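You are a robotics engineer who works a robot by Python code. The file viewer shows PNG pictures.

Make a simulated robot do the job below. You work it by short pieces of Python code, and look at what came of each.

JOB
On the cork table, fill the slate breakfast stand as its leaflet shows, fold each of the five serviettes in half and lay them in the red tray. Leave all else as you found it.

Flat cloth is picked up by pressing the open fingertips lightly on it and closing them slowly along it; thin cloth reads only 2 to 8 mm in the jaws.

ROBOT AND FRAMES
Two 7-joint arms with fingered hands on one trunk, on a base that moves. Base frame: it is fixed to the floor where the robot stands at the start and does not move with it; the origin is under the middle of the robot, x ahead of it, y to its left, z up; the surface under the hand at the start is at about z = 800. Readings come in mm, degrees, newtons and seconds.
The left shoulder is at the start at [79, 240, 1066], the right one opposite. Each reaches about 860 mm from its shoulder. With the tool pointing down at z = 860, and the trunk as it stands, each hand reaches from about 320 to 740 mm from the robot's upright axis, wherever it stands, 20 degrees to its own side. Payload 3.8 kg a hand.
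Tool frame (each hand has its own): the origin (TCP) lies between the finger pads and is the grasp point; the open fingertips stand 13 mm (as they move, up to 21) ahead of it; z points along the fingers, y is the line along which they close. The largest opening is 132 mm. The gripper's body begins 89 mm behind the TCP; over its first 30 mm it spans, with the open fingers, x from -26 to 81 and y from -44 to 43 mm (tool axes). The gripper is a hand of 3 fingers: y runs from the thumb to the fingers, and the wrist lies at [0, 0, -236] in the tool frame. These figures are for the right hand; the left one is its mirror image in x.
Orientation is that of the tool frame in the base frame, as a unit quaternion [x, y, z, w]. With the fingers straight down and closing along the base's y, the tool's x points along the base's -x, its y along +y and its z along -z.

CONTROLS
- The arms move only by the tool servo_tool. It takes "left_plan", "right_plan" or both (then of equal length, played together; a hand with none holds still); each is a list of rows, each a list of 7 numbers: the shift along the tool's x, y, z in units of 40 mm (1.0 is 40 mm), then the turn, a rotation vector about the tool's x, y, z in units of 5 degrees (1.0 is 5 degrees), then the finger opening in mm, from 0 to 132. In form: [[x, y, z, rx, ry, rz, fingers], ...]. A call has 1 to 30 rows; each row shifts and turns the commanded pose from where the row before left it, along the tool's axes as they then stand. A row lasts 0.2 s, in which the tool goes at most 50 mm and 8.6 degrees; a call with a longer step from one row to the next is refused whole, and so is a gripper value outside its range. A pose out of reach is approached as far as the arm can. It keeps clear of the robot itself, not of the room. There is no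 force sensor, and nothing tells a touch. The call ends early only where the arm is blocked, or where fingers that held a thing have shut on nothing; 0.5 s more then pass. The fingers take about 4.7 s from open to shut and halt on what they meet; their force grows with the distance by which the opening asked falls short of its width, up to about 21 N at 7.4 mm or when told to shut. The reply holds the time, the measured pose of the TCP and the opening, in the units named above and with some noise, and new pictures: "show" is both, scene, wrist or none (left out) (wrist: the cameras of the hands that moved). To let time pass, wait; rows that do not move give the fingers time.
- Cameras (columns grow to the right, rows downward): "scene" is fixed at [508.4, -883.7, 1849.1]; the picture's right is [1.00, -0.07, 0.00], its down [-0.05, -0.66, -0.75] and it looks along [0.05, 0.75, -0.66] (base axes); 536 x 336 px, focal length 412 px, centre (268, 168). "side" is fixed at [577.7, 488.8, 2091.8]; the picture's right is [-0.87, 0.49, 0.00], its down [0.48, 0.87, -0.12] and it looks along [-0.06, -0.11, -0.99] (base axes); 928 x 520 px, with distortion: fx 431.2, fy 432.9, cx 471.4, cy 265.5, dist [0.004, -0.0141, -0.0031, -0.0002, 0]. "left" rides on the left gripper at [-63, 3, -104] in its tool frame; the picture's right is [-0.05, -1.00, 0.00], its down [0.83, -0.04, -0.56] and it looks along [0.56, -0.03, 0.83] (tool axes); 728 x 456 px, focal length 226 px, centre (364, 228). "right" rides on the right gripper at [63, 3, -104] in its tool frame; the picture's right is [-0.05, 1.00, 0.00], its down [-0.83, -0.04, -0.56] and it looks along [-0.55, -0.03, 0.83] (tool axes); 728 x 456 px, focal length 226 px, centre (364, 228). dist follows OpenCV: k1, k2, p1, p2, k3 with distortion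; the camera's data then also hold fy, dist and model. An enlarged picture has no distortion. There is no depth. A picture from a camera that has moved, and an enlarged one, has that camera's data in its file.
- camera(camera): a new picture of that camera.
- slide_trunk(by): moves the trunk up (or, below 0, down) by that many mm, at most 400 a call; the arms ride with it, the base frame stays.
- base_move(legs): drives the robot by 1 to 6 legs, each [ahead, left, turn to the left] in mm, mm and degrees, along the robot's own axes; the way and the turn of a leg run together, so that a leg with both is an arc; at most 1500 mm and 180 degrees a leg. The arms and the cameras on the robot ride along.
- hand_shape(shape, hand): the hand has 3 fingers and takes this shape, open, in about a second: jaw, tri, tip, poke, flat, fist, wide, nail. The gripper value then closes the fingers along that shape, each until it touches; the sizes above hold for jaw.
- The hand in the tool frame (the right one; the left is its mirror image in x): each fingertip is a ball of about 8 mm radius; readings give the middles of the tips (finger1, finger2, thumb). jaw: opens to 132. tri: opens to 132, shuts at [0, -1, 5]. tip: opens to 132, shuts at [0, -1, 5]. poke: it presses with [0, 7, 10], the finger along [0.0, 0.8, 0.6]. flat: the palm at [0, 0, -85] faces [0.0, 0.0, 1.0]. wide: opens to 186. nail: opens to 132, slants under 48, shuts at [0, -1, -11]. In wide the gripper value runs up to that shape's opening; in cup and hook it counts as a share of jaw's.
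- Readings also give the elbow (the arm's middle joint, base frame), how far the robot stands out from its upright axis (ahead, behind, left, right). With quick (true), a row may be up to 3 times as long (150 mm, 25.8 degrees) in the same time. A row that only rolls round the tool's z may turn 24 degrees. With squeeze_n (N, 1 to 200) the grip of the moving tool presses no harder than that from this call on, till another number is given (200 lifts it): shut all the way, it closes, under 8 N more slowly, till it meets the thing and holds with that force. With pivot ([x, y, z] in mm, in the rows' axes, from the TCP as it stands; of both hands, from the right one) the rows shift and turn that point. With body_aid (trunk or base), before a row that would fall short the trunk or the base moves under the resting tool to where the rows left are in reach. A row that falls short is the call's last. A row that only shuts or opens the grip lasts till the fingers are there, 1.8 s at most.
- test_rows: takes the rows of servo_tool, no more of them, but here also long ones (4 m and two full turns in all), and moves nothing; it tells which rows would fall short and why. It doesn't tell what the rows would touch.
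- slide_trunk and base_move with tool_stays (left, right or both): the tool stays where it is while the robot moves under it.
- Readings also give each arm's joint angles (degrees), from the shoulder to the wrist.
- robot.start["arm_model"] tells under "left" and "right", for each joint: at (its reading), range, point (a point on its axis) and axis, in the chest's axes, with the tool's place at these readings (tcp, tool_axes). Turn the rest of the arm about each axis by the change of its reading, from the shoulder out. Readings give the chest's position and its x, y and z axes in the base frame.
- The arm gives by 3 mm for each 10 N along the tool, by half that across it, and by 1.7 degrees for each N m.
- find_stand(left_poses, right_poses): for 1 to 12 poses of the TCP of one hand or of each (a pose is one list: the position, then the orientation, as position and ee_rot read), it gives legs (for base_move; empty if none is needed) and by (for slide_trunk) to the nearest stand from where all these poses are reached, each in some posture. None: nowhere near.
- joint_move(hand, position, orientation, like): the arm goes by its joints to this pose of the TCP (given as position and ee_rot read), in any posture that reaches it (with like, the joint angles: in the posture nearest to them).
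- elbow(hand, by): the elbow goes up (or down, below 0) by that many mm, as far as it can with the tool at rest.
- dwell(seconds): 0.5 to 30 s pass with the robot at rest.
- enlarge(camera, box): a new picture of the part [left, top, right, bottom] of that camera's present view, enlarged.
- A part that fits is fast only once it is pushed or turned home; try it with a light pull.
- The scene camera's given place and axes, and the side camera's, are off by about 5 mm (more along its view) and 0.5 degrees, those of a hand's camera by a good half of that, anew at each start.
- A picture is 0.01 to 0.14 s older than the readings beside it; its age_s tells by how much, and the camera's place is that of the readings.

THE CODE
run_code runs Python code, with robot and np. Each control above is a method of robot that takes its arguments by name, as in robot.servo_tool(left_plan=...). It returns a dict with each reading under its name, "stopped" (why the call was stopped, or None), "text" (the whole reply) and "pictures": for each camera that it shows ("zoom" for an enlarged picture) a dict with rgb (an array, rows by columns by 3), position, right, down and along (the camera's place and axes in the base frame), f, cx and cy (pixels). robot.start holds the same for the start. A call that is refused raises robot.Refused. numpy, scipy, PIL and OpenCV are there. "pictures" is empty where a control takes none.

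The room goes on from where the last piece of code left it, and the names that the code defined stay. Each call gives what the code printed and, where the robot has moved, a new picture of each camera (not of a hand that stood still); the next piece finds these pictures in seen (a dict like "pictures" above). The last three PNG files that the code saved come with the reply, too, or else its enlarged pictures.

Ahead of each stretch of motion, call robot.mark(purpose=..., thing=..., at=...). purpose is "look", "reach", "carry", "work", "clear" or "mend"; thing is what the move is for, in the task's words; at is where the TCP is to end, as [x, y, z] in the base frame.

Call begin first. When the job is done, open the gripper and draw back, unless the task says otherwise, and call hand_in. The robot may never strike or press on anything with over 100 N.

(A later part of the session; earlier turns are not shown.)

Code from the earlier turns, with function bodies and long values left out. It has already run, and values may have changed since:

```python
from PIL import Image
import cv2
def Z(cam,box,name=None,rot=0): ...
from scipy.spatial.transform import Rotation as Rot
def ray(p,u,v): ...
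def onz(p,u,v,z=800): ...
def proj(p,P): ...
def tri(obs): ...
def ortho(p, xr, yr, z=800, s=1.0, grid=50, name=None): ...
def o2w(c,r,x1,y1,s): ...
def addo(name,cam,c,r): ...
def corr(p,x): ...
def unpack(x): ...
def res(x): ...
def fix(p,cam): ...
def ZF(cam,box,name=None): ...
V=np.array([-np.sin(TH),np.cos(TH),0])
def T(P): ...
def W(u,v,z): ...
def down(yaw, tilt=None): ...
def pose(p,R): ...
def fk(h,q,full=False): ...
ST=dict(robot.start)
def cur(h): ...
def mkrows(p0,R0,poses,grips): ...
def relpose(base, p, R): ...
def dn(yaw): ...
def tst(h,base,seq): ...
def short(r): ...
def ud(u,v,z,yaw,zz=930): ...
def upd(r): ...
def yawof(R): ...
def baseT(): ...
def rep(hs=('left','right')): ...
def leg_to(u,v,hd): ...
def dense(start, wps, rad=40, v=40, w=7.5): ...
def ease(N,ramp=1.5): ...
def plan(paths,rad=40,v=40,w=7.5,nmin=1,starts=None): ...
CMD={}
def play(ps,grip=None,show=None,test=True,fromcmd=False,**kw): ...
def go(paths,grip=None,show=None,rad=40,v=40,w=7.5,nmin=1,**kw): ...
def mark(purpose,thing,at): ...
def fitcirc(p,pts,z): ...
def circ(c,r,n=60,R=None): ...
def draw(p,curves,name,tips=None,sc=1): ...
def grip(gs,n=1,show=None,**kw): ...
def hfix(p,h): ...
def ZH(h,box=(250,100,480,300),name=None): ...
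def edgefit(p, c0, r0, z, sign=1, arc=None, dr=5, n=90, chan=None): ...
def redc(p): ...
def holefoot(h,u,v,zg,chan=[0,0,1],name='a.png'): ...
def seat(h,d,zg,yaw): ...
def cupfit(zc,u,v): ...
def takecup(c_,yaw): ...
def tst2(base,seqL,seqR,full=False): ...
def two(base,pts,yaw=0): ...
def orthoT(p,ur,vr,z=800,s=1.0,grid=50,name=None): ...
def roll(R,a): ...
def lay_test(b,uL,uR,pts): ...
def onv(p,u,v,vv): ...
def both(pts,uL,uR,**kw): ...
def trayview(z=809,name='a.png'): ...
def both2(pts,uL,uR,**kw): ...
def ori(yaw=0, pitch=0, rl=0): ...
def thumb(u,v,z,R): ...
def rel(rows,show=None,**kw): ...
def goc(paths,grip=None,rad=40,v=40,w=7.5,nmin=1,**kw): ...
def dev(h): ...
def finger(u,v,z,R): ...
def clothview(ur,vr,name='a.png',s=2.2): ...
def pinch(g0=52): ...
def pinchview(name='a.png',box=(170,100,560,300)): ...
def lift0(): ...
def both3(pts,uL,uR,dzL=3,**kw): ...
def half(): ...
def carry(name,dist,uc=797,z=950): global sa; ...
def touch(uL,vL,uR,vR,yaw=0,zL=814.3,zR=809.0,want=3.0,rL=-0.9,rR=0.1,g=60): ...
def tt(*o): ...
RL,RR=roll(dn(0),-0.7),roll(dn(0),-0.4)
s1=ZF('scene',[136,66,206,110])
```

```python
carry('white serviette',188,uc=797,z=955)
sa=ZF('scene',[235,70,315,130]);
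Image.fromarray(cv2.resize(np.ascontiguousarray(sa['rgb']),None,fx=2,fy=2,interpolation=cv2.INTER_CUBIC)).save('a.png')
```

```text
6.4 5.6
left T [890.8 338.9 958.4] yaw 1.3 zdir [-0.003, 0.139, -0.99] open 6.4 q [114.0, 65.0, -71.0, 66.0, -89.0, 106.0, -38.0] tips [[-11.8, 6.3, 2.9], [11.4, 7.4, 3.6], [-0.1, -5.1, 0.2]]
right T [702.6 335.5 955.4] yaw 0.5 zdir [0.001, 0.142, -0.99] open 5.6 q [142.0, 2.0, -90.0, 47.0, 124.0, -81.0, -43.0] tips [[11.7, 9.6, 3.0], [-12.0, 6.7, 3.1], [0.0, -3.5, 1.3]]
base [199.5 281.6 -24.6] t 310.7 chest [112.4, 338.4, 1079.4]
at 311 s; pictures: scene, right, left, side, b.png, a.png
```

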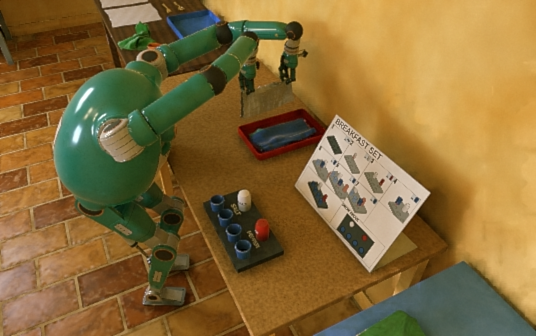

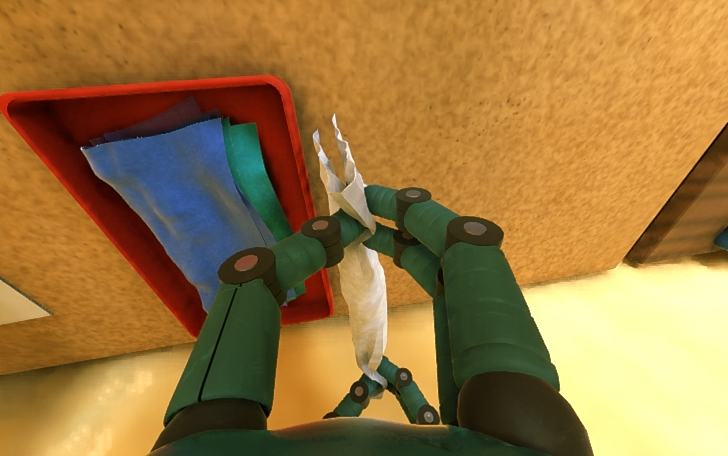

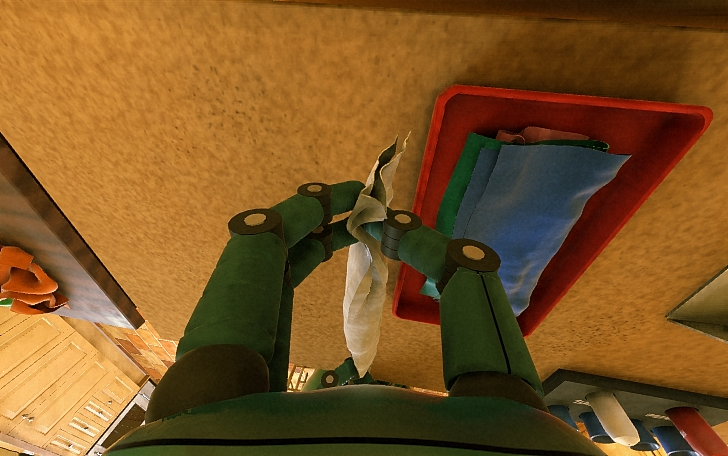

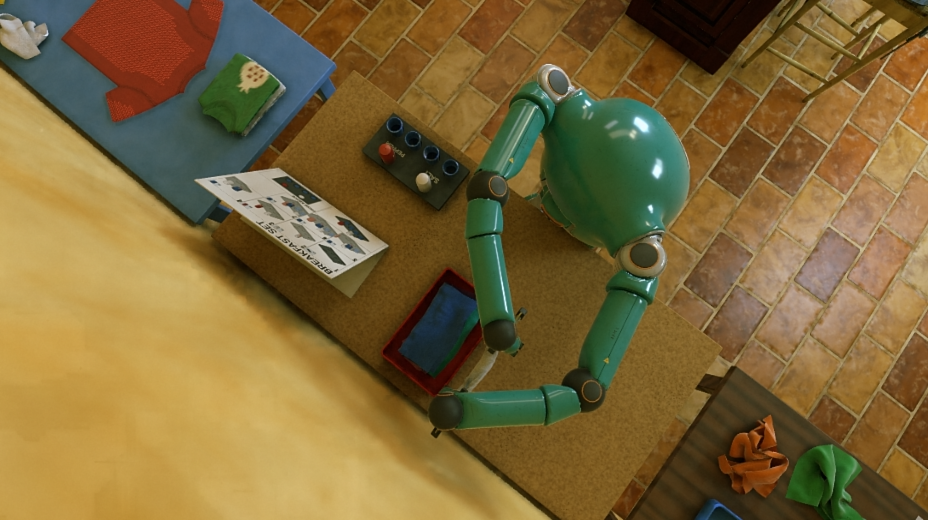

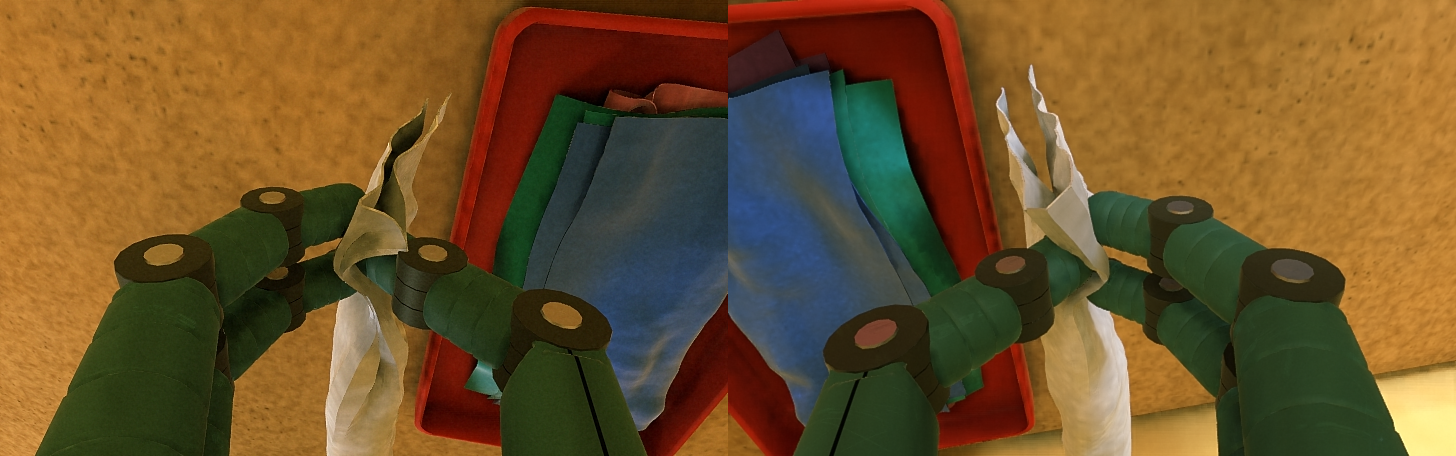

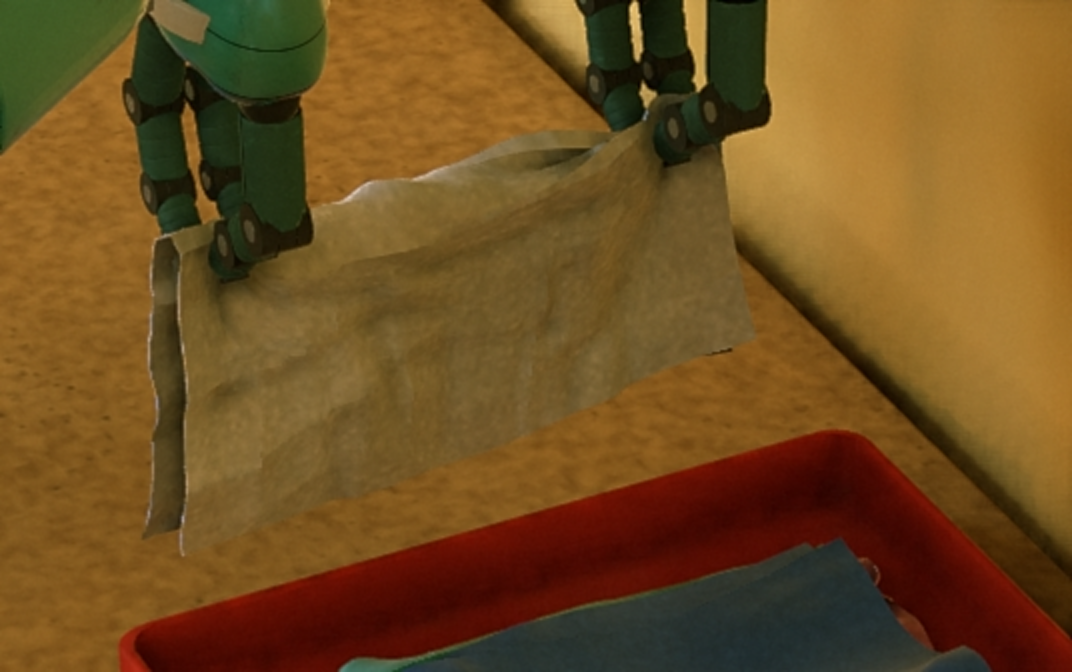

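```python
pR=hfix(robot.camera(camera='right')['pictures']['right'],'right');pL=hfix(robot.camera(camera='left')['pictures']['left'],'left')
print(tt((sa,91,277),(pR,316,130)),tt((sa,71,269),(pR,334,114)),tt((sa,378,170.5),(pL,410,131)),tt((sa,366,175),(pL,398,133)))
print([np.round(onv(sa,*p,vv)) for p,vv in (((91,277),328),((71,269),338),((378,170.5),328),((366,175),335))])
```

```text
(array([676.5, 311.8, 839.5]), [0.1, 0.1]) (array([666. , 328.7, 839.1]), [1.4, 1.4]) (array([922.1, 314.6, 862.5]), [1.8, 1.8]) (array([917.6, 324.1, 854.1]), [1.3, 1.3])
[array([683., 328., 827.]), array([671., 338., 832.]), array([932., 328., 852.]), array([925., 335., 845.])]
at 312 s; pictures: none, as the robot has not moved
```

```python
mark('carry','white serviette',W(702,162,860))
PR=[(328,922,-9),(260,912,-8),(210,889,-6),(174,868,-4),(162,860,-4)]
PL=[(329,912,-9),(264,904,-8),(219,887,-6),(186,870,-4),(174,863,-4)]
go({'left':[(W(890,v,z),roll(dn(0),a)) for v,z,a in PL],'right':[(W(702,v,z),roll(dn(0),a)) for v,z,a in PR]},v=16,rad=18)
rep();trayview(832);pinchview('b.png',(200,80,600,330))
```

```text
left T [890.7 173.  863.1] yaw 0.1 zdir [0.0, 0.073, -0.997] open 6.4 q [112.0, 37.0, -72.0, 40.0, -93.0, 95.0, -38.0] tips [[-11.8, 6.3, 2.9], [11.4, 7.4, 3.6], [-0.1, -5.1, 0.2]]
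right T [703.1 161.5 858.9] yaw 0.1 zdir [-0.006, 0.074, -0.997] open 5.6 q [131.0, 25.0, -98.0, 73.0, 115.0, -72.0, -45.0] tips [[11.7, 9.6, 3.0], [-12.0, 6.7, 3.1], [0.0, -3.5, 1.3]]
base [199.8 281.2 -24.6] t 315.3 chest [113.5, 338.1, 1079.4]
at 315 s; pictures: scene, right, left, side, a.png, b.png
```

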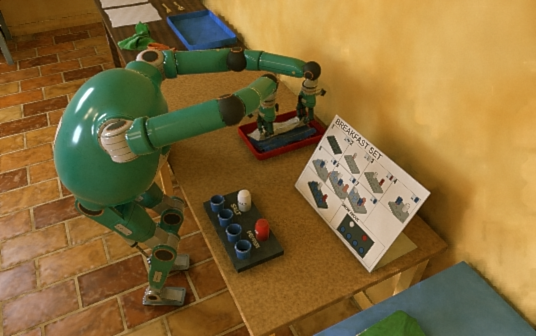

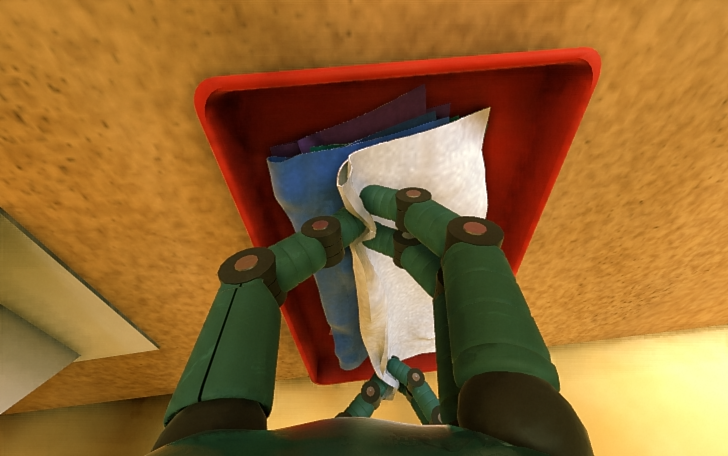

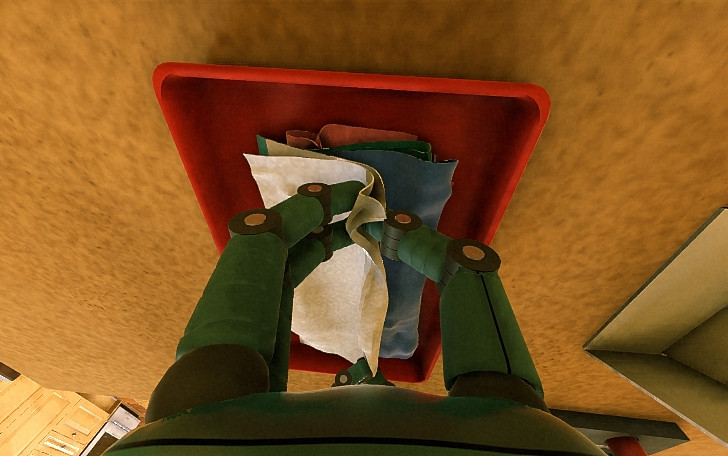

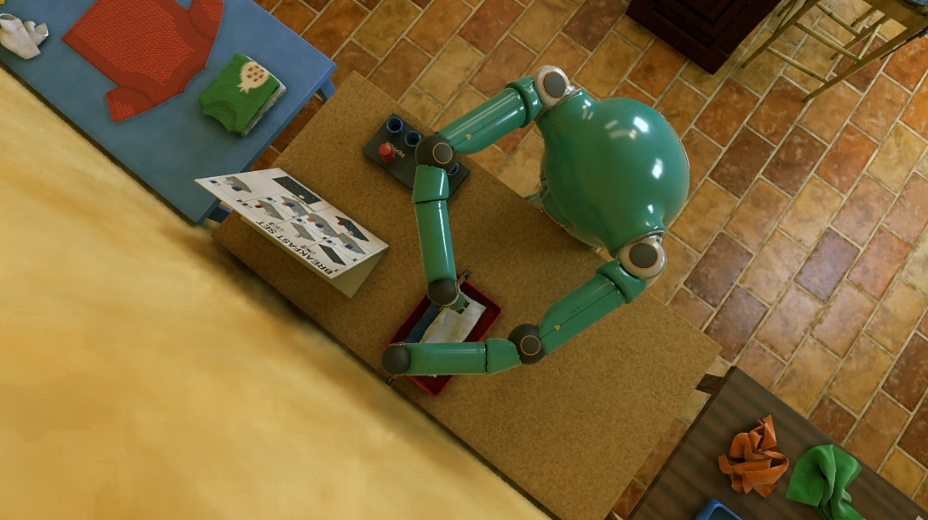

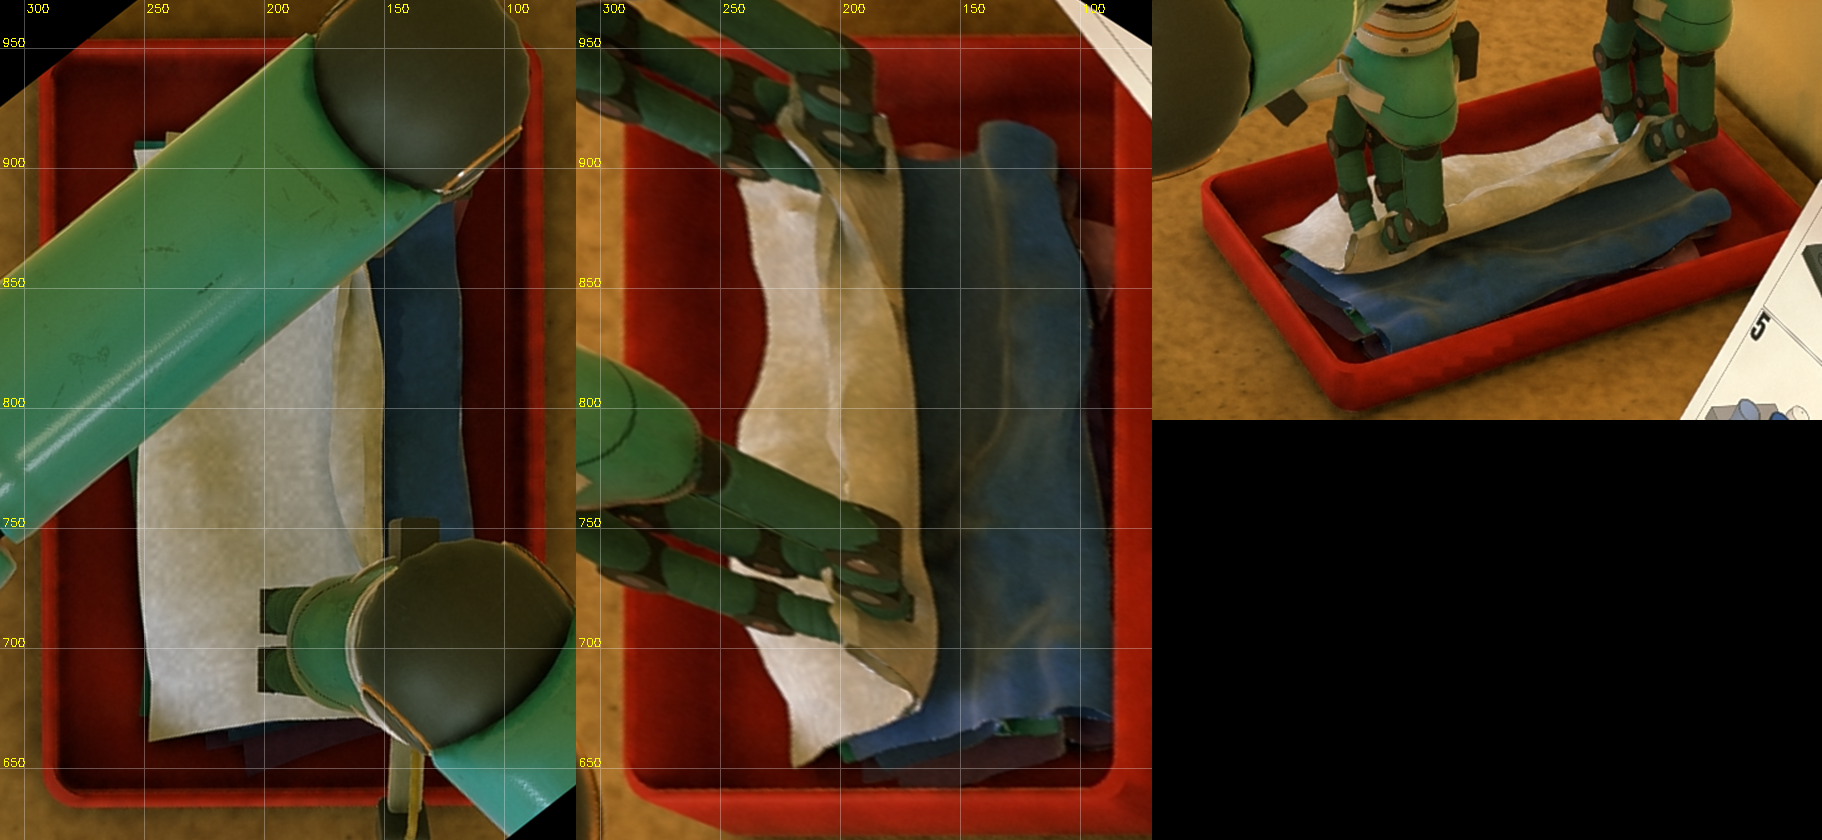

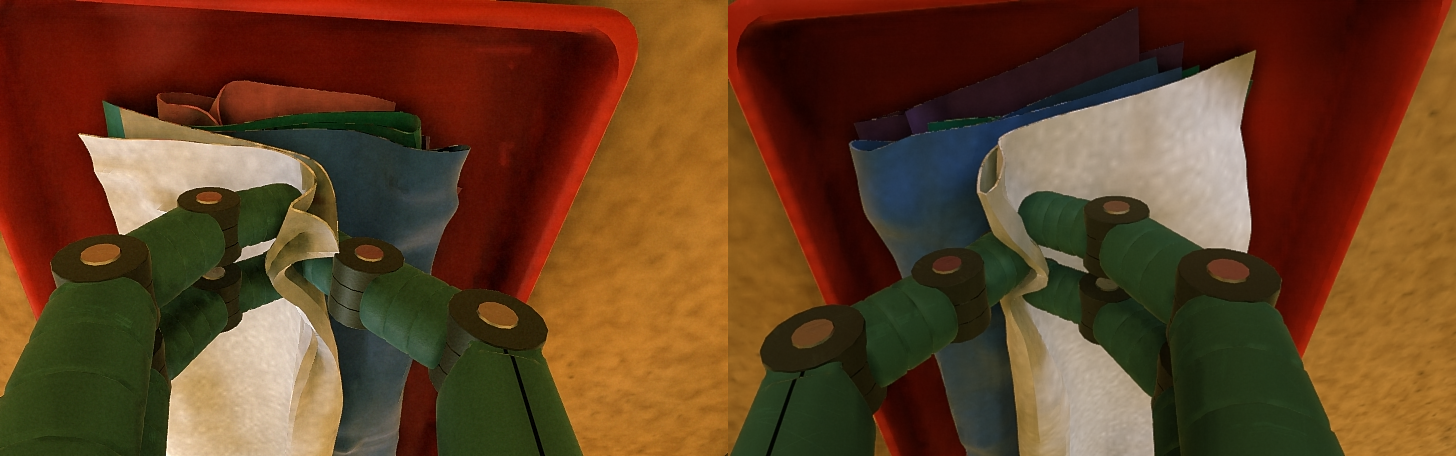

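```python
mark('clear','white serviette',W(702,122,905))
def relrows(k):
    rows=[[0,-3,0.3,0,0,0,10],[0,-3,0.5,0,0,0,15],[0,-4,1,0,0,0,20],[0,-6*k,1.5,0.5,0,0,24],[0,-7*k,1.5,0.5,0,0,27],[0,-7*k,0.5,0.5,0,0,30],[0,-6*k,0,0,0,0,30],[0,-3,-8,0,0,0,33],[0,0,-18,0,0,0,36],[0,0,-22,0,0,0,40]]
    return rows
print(cur('left')[1].as_matrix().round(2)@[0,1,0],V, (roll(dn(0),-4).inv()*roll(dn(0),-2)).as_rotvec(degrees=True))
t=robot.test_rows(left_plan=[[q[0]/40,q[1]/40,q[2]/40,q[3]/5,0,0,q[6]] for q in relrows(1.3)],right_plan=[[q[0]/40,q[1]/40,q[2]/40,q[3]/5,0,0,q[6]] for q in relrows(0.85)]);print(short(t))
for h,k in(('left',1.3),('right',0.85)):
    p,R=CMD[h]
    for q in relrows(k):
        p=p+R.apply(q[:3]);R=R*Rot.from_rotvec(np.radians(q[3:6]));print(h,T(p).round(),R.apply([0,0,1])@V)
```

```text
[-0.4  0.9  0.1] [-0.4  0.9  0. ] [2. 0. 0.]
left hand would fall short: row 10 (row 10: the arm is stretched; short by 22.0 mm and 0.0 degrees; the last pose is in reach with the trunk moved by -50.0 mm; with body_aid the robot looks for a place from which the rows are in reach)
left [890. 171. 862.] 0.06975647374412532
left [890. 168. 862.] 0.06975647374412532
left [890. 164. 861.] 0.06975647374412532
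left [890. 156. 858.] 0.06104853953485688
left [890. 147. 856.] 0.052335956242943835
left [890. 138. 855.] 0.043619387365336014
left [890. 131. 855.] 0.043619387365336014
left [890. 127. 863.] 0.043619387365336014
left [890. 126. 881.] 0.043619387365336014
left [890. 126. 903.] 0.043619387365336014
right [702. 159. 859.] 0.06975647374412532
right [702. 156. 859.] 0.06975647374412532
right [702. 152. 858.] 0.06975647374412532
right [702. 147. 856.] 0.06104853953485688
right [702. 141. 854.] 0.052335956242943835
right [702. 135. 853.] 0.043619387365336014
right [702. 130. 853.] 0.043619387365336014
right [702. 127. 861.] 0.043619387365336014
right [702. 126. 879.] 0.043619387365336014
right [702. 125. 901.] 0.043619387365336014
at 315 s; pictures: scene, side
```

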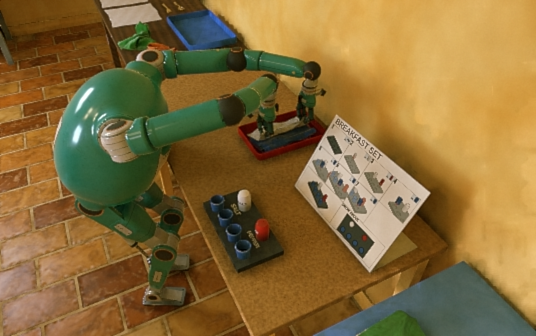

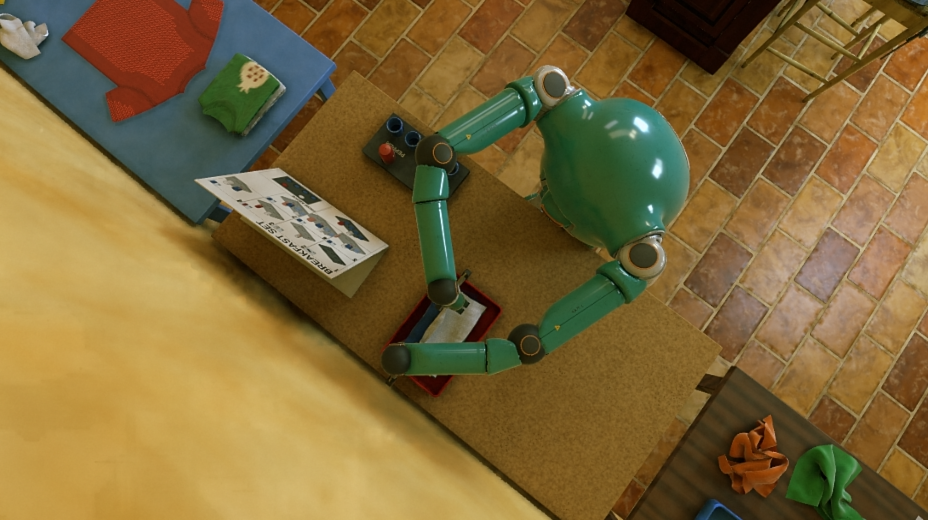

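```python
def relrows(k):
    return [[0,-3,0.3,0,0,0,10],[0,-3,0.5,0.5,0,0,15],[0,-4,1,0.5,0,0,20],[0,-6*k,1.5,0.5,0,0,24],[0,-7*k,1.5,0.5,0,0,27],[0,-7*k,0.5,0.5,0,0,30],[0,-6*k,0,0.5,0,0,30],[0,-1,-8,0,0,0,33],[0,6,-18,0,0,0,36],[0,16,-22,0,0,0,40]]
t=robot.test_rows(left_plan=[[q[0]/40,q[1]/40,q[2]/40,q[3]/5,0,0,q[6]] for q in relrows(1.3)],right_plan=[[q[0]/40,q[1]/40,q[2]/40,q[3]/5,0,0,q[6]] for q in relrows(0.85)]);print(short(t))
assert 'every row is in reach' in t['text']
mark('clear','white serviette',W(702,150,902))
rel({'left':relrows(1.3),'right':relrows(0.85)})
rep();trayview(834);pinchview('b.png',(200,80,600,330))
```

```text
every row is in reach
left T [890.9 150.4 903.6] yaw 0.1 zdir [0.006, 0.019, -1.0] open 38.8 q [116.0, 35.0, -71.0, 35.0, -92.0, 96.0, -40.0] tips [[-12.2, 27.7, 4.5], [12.3, 28.0, 6.0], [0.0, -28.6, 3.4]]
right T [702.9 149.9 900.6] yaw 0.2 zdir [0.004, 0.02, -1.0] open 40.4 q [135.0, 26.0, -98.0, 73.0, 117.0, -76.0, -45.0] tips [[11.6, 27.7, 5.1], [-12.4, 28.5, 4.4], [-0.3, -28.8, 3.7]]
base [199.8 281.2 -24.6] t 317.8 chest [113.5, 338.0, 1079.9]
at 318 s; pictures: scene, right, left, side, a.png, b.png
```

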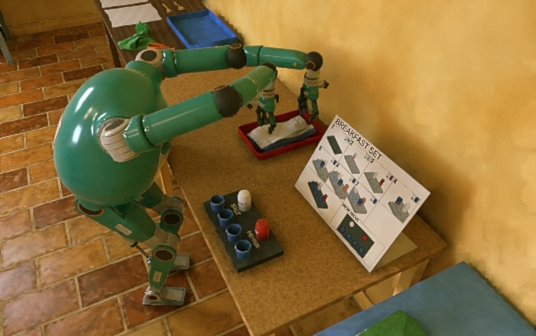

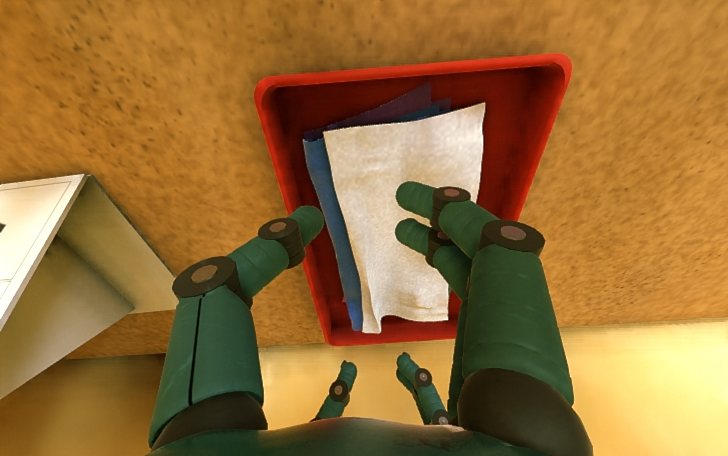

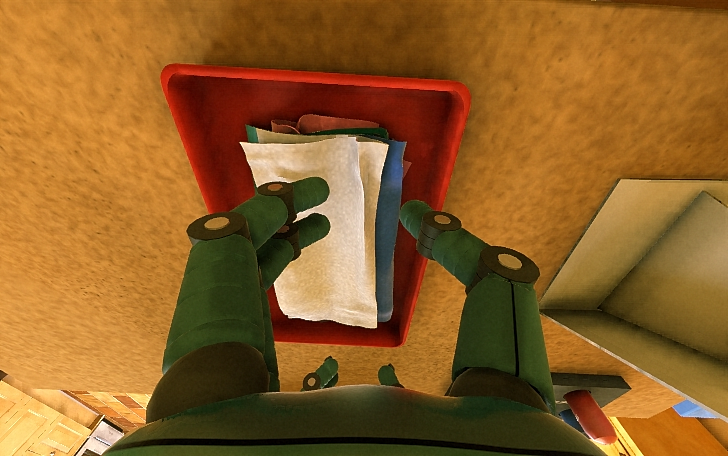

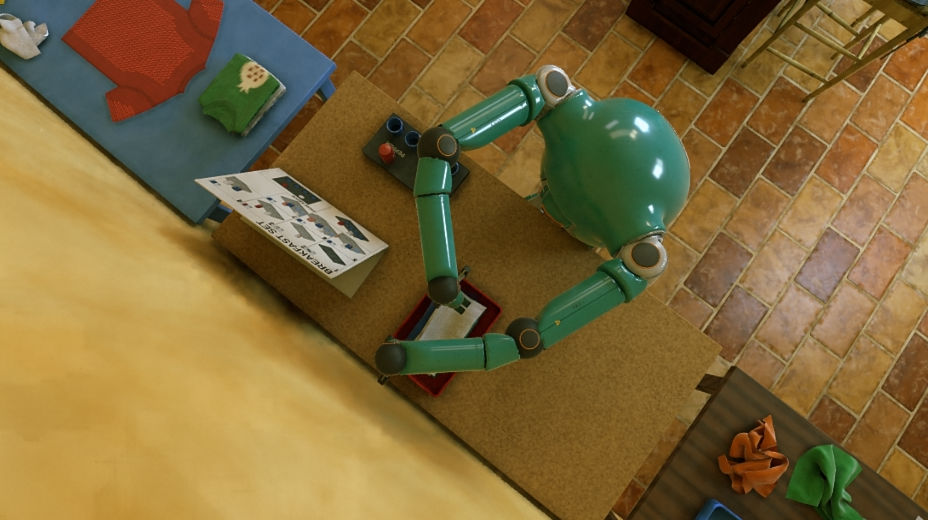

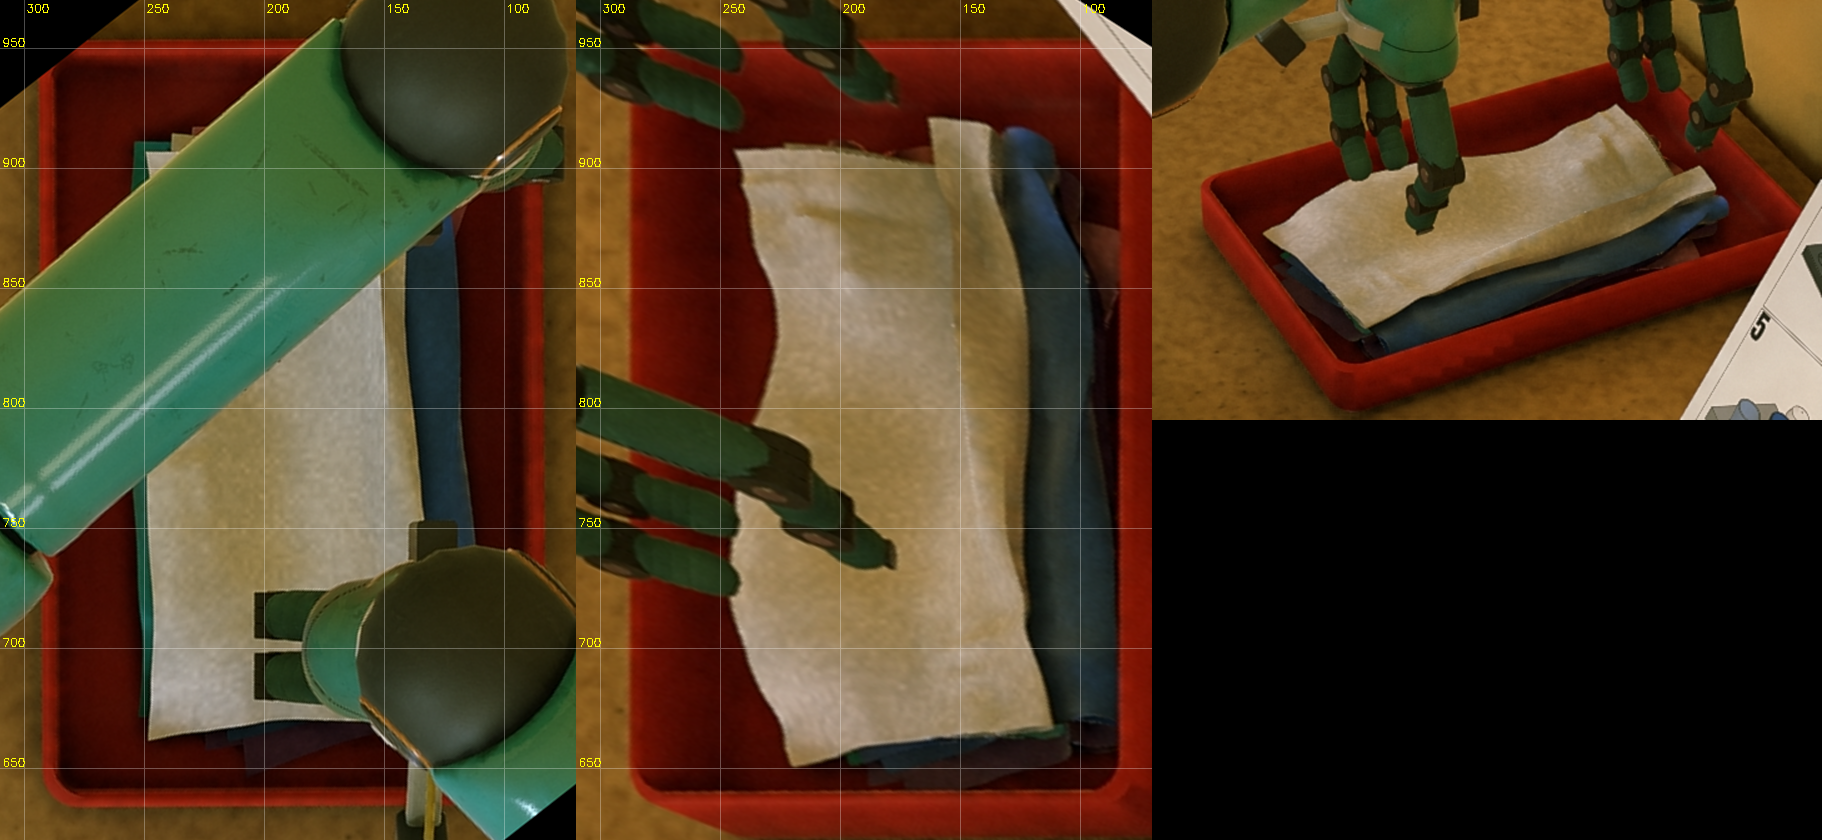

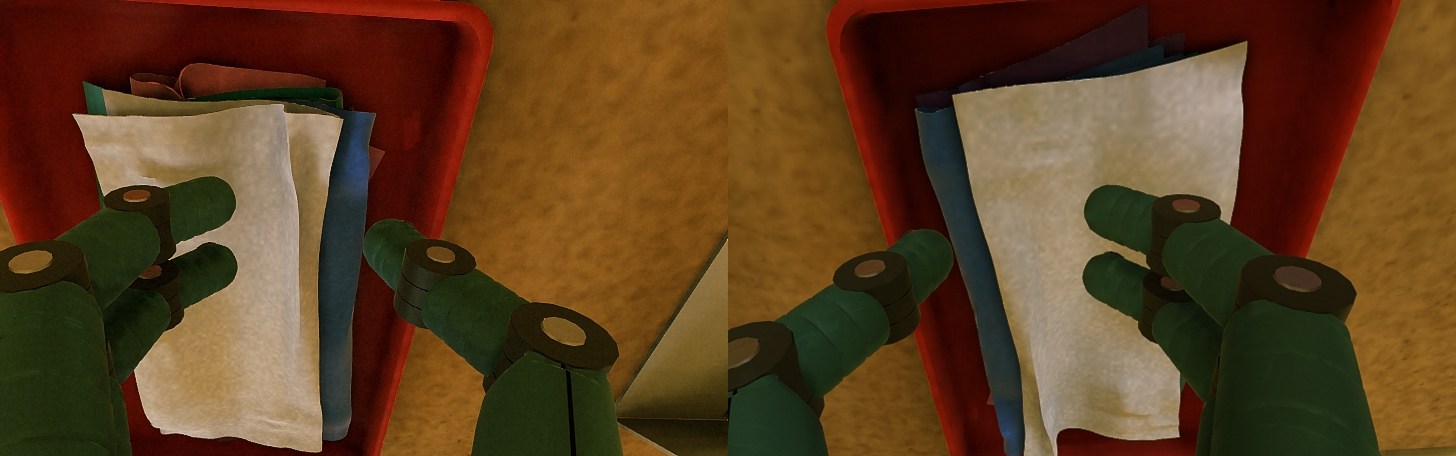

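```python
mark('clear','red tray',W(560,130,990))
go({'left':[(W(840,215,945),dn(0)),(W(680,400,990),dn(0))],'right':[(W(670,148,945),dn(0)),(W(560,130,990),dn(0))]},grip={h:[48,56,64,72,80,88,96,104,110] for h in('left','right')},v=36,rad=40,nmin=10)
rep();trayview(834)
s1=ZF('scene',[185,170,305,280]);s2=ZF('scene',[285,105,445,280]);s3=ZF('side',[345,100,485,220])
Image.fromarray(np.hstack([cv2.resize(np.ascontiguousarray(s['rgb']),(int(s['rgb'].shape[1]*560/s['rgb'].shape[0]),560),interpolation=cv2.INTER_CUBIC) for s in(s1,s2)])).save('b.png')
```

```text
left T [680.9 400.5 991.2] yaw -0.4 zdir [-0.006, 0.001, -1.0] open 109.2 q [105.0, 98.0, -54.0, 123.0, -67.0, 100.0, -12.0] tips [[-12.2, 62.8, 4.7], [12.3, 61.8, 5.6], [0.1, -64.0, 4.2]]
right T [560.5 130.1 990.3] yaw -0.4 zdir [-0.005, -0.003, -1.0] open 109.8 q [148.0, 46.0, -95.0, 108.0, 122.0, -77.0, -28.0] tips [[11.6, 62.5, 6.5], [-11.9, 63.4, 5.9], [-0.6, -64.8, 3.9]]
base [199.9 281.2 -24.6] t 320.5 chest [113.7, 338.0, 1079.2]
at 321 s; pictures: scene, right, left, side, a.png, b.png
```

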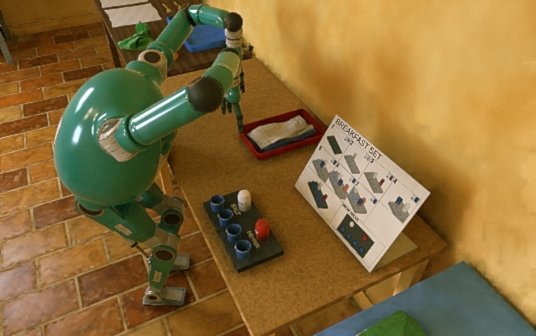

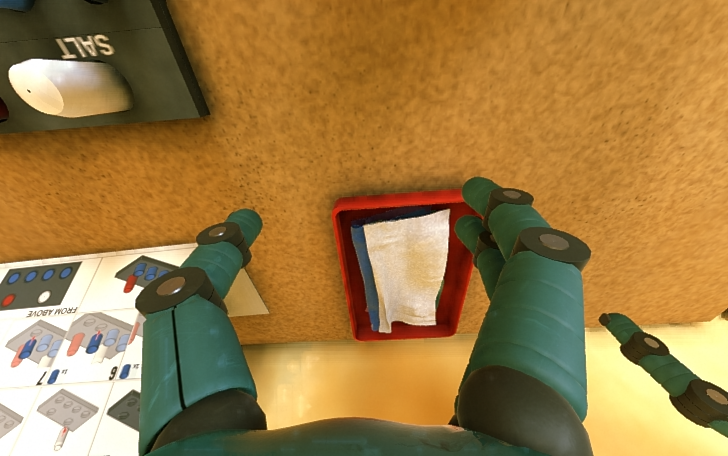

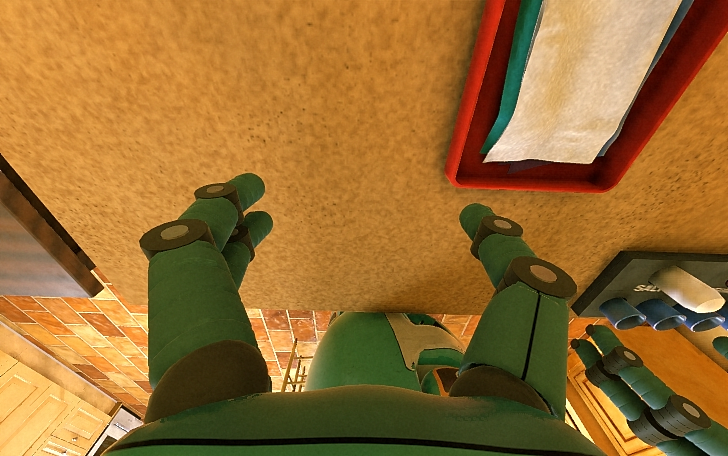

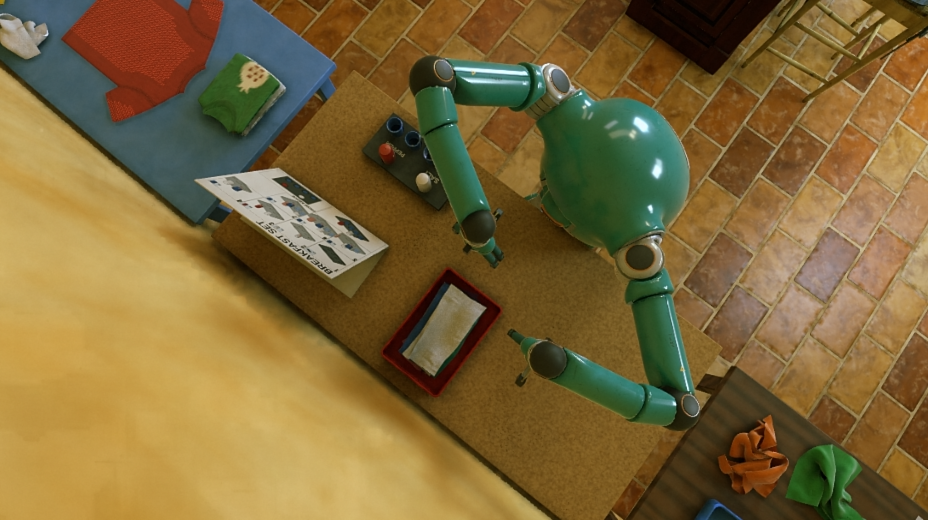

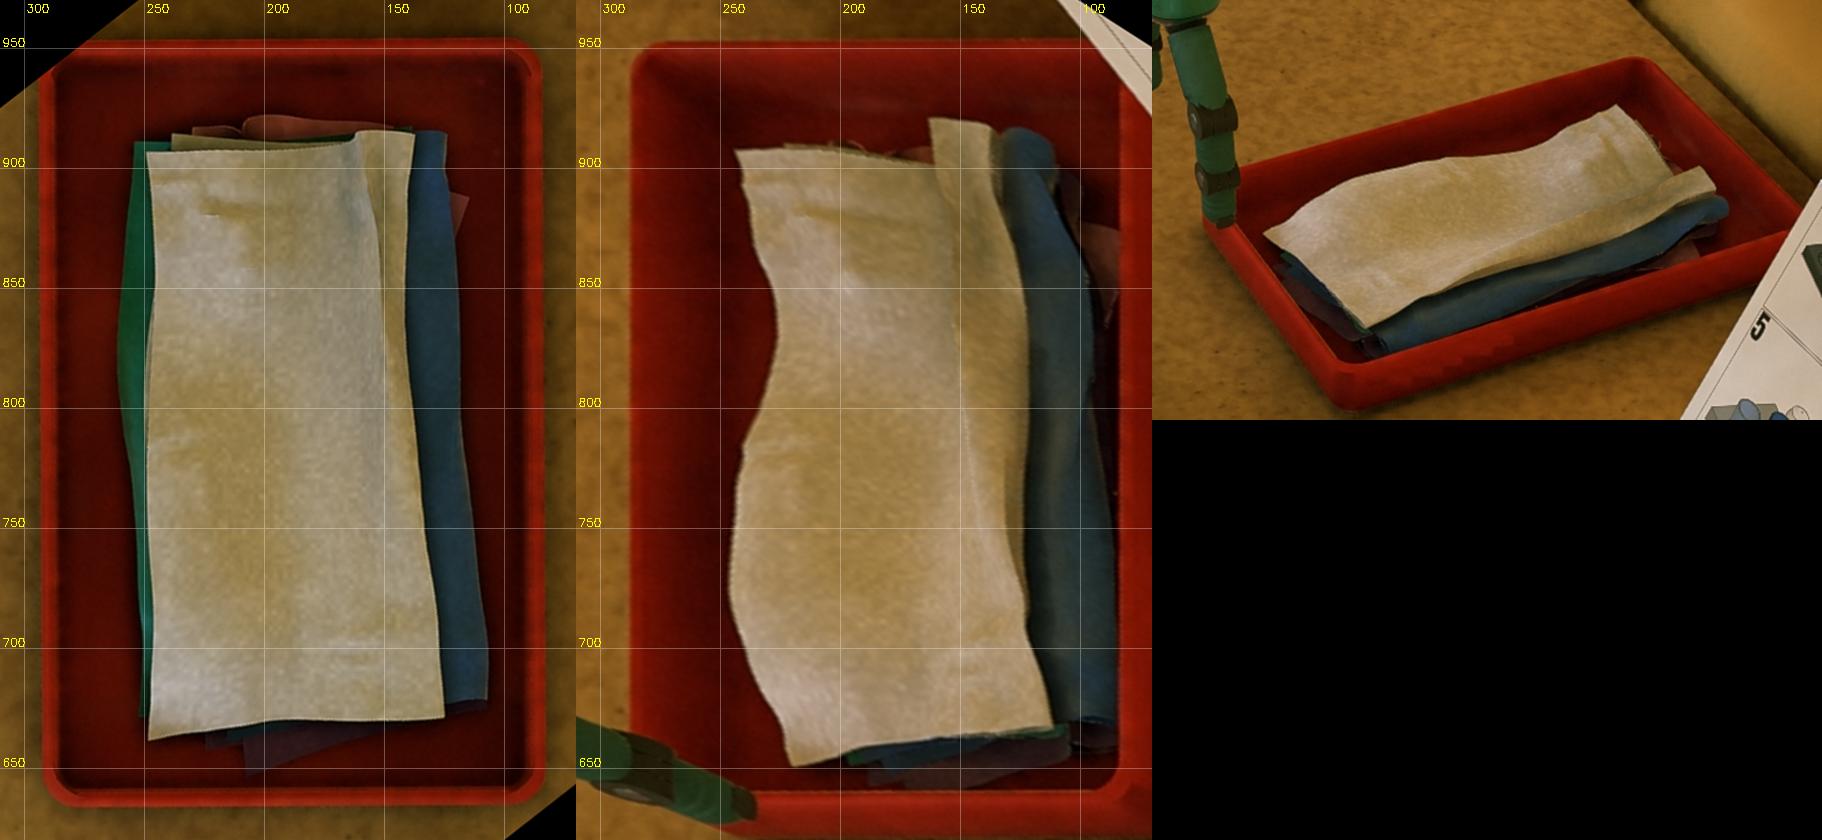

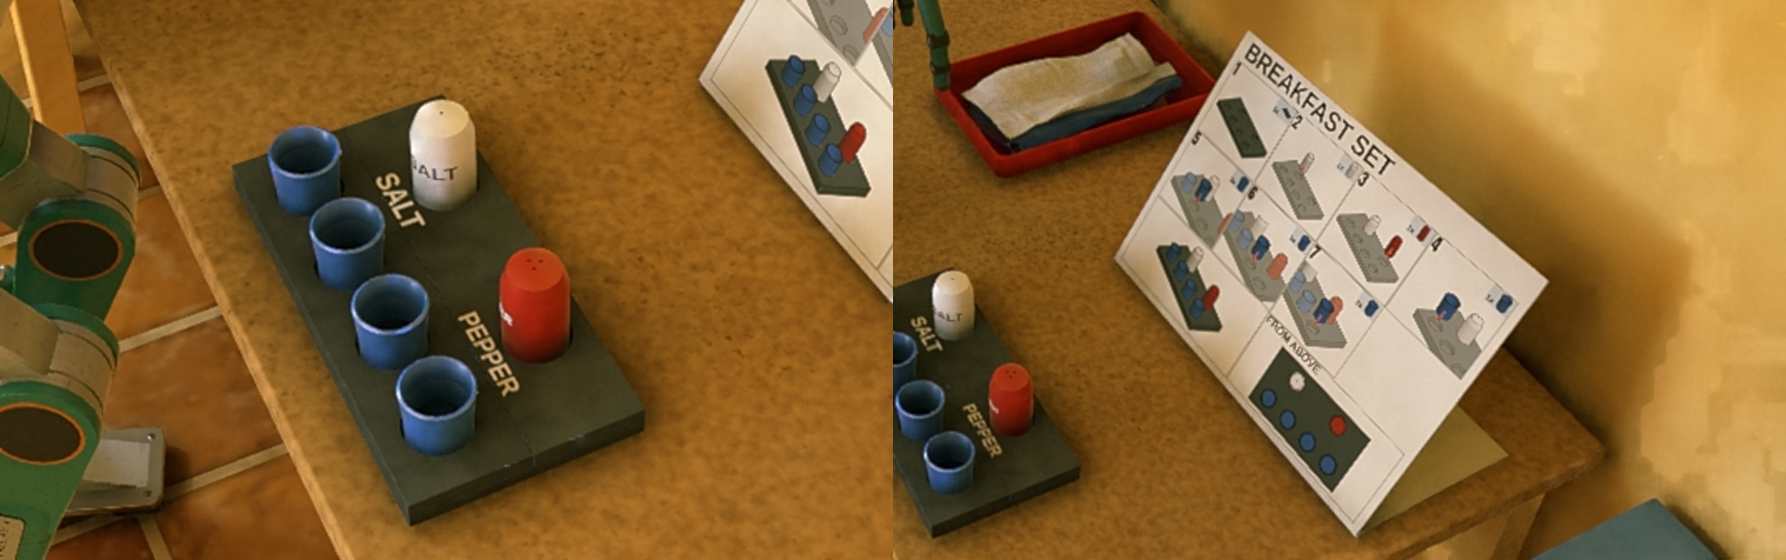

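Request:
hand_in()

```text
Handed in.
```

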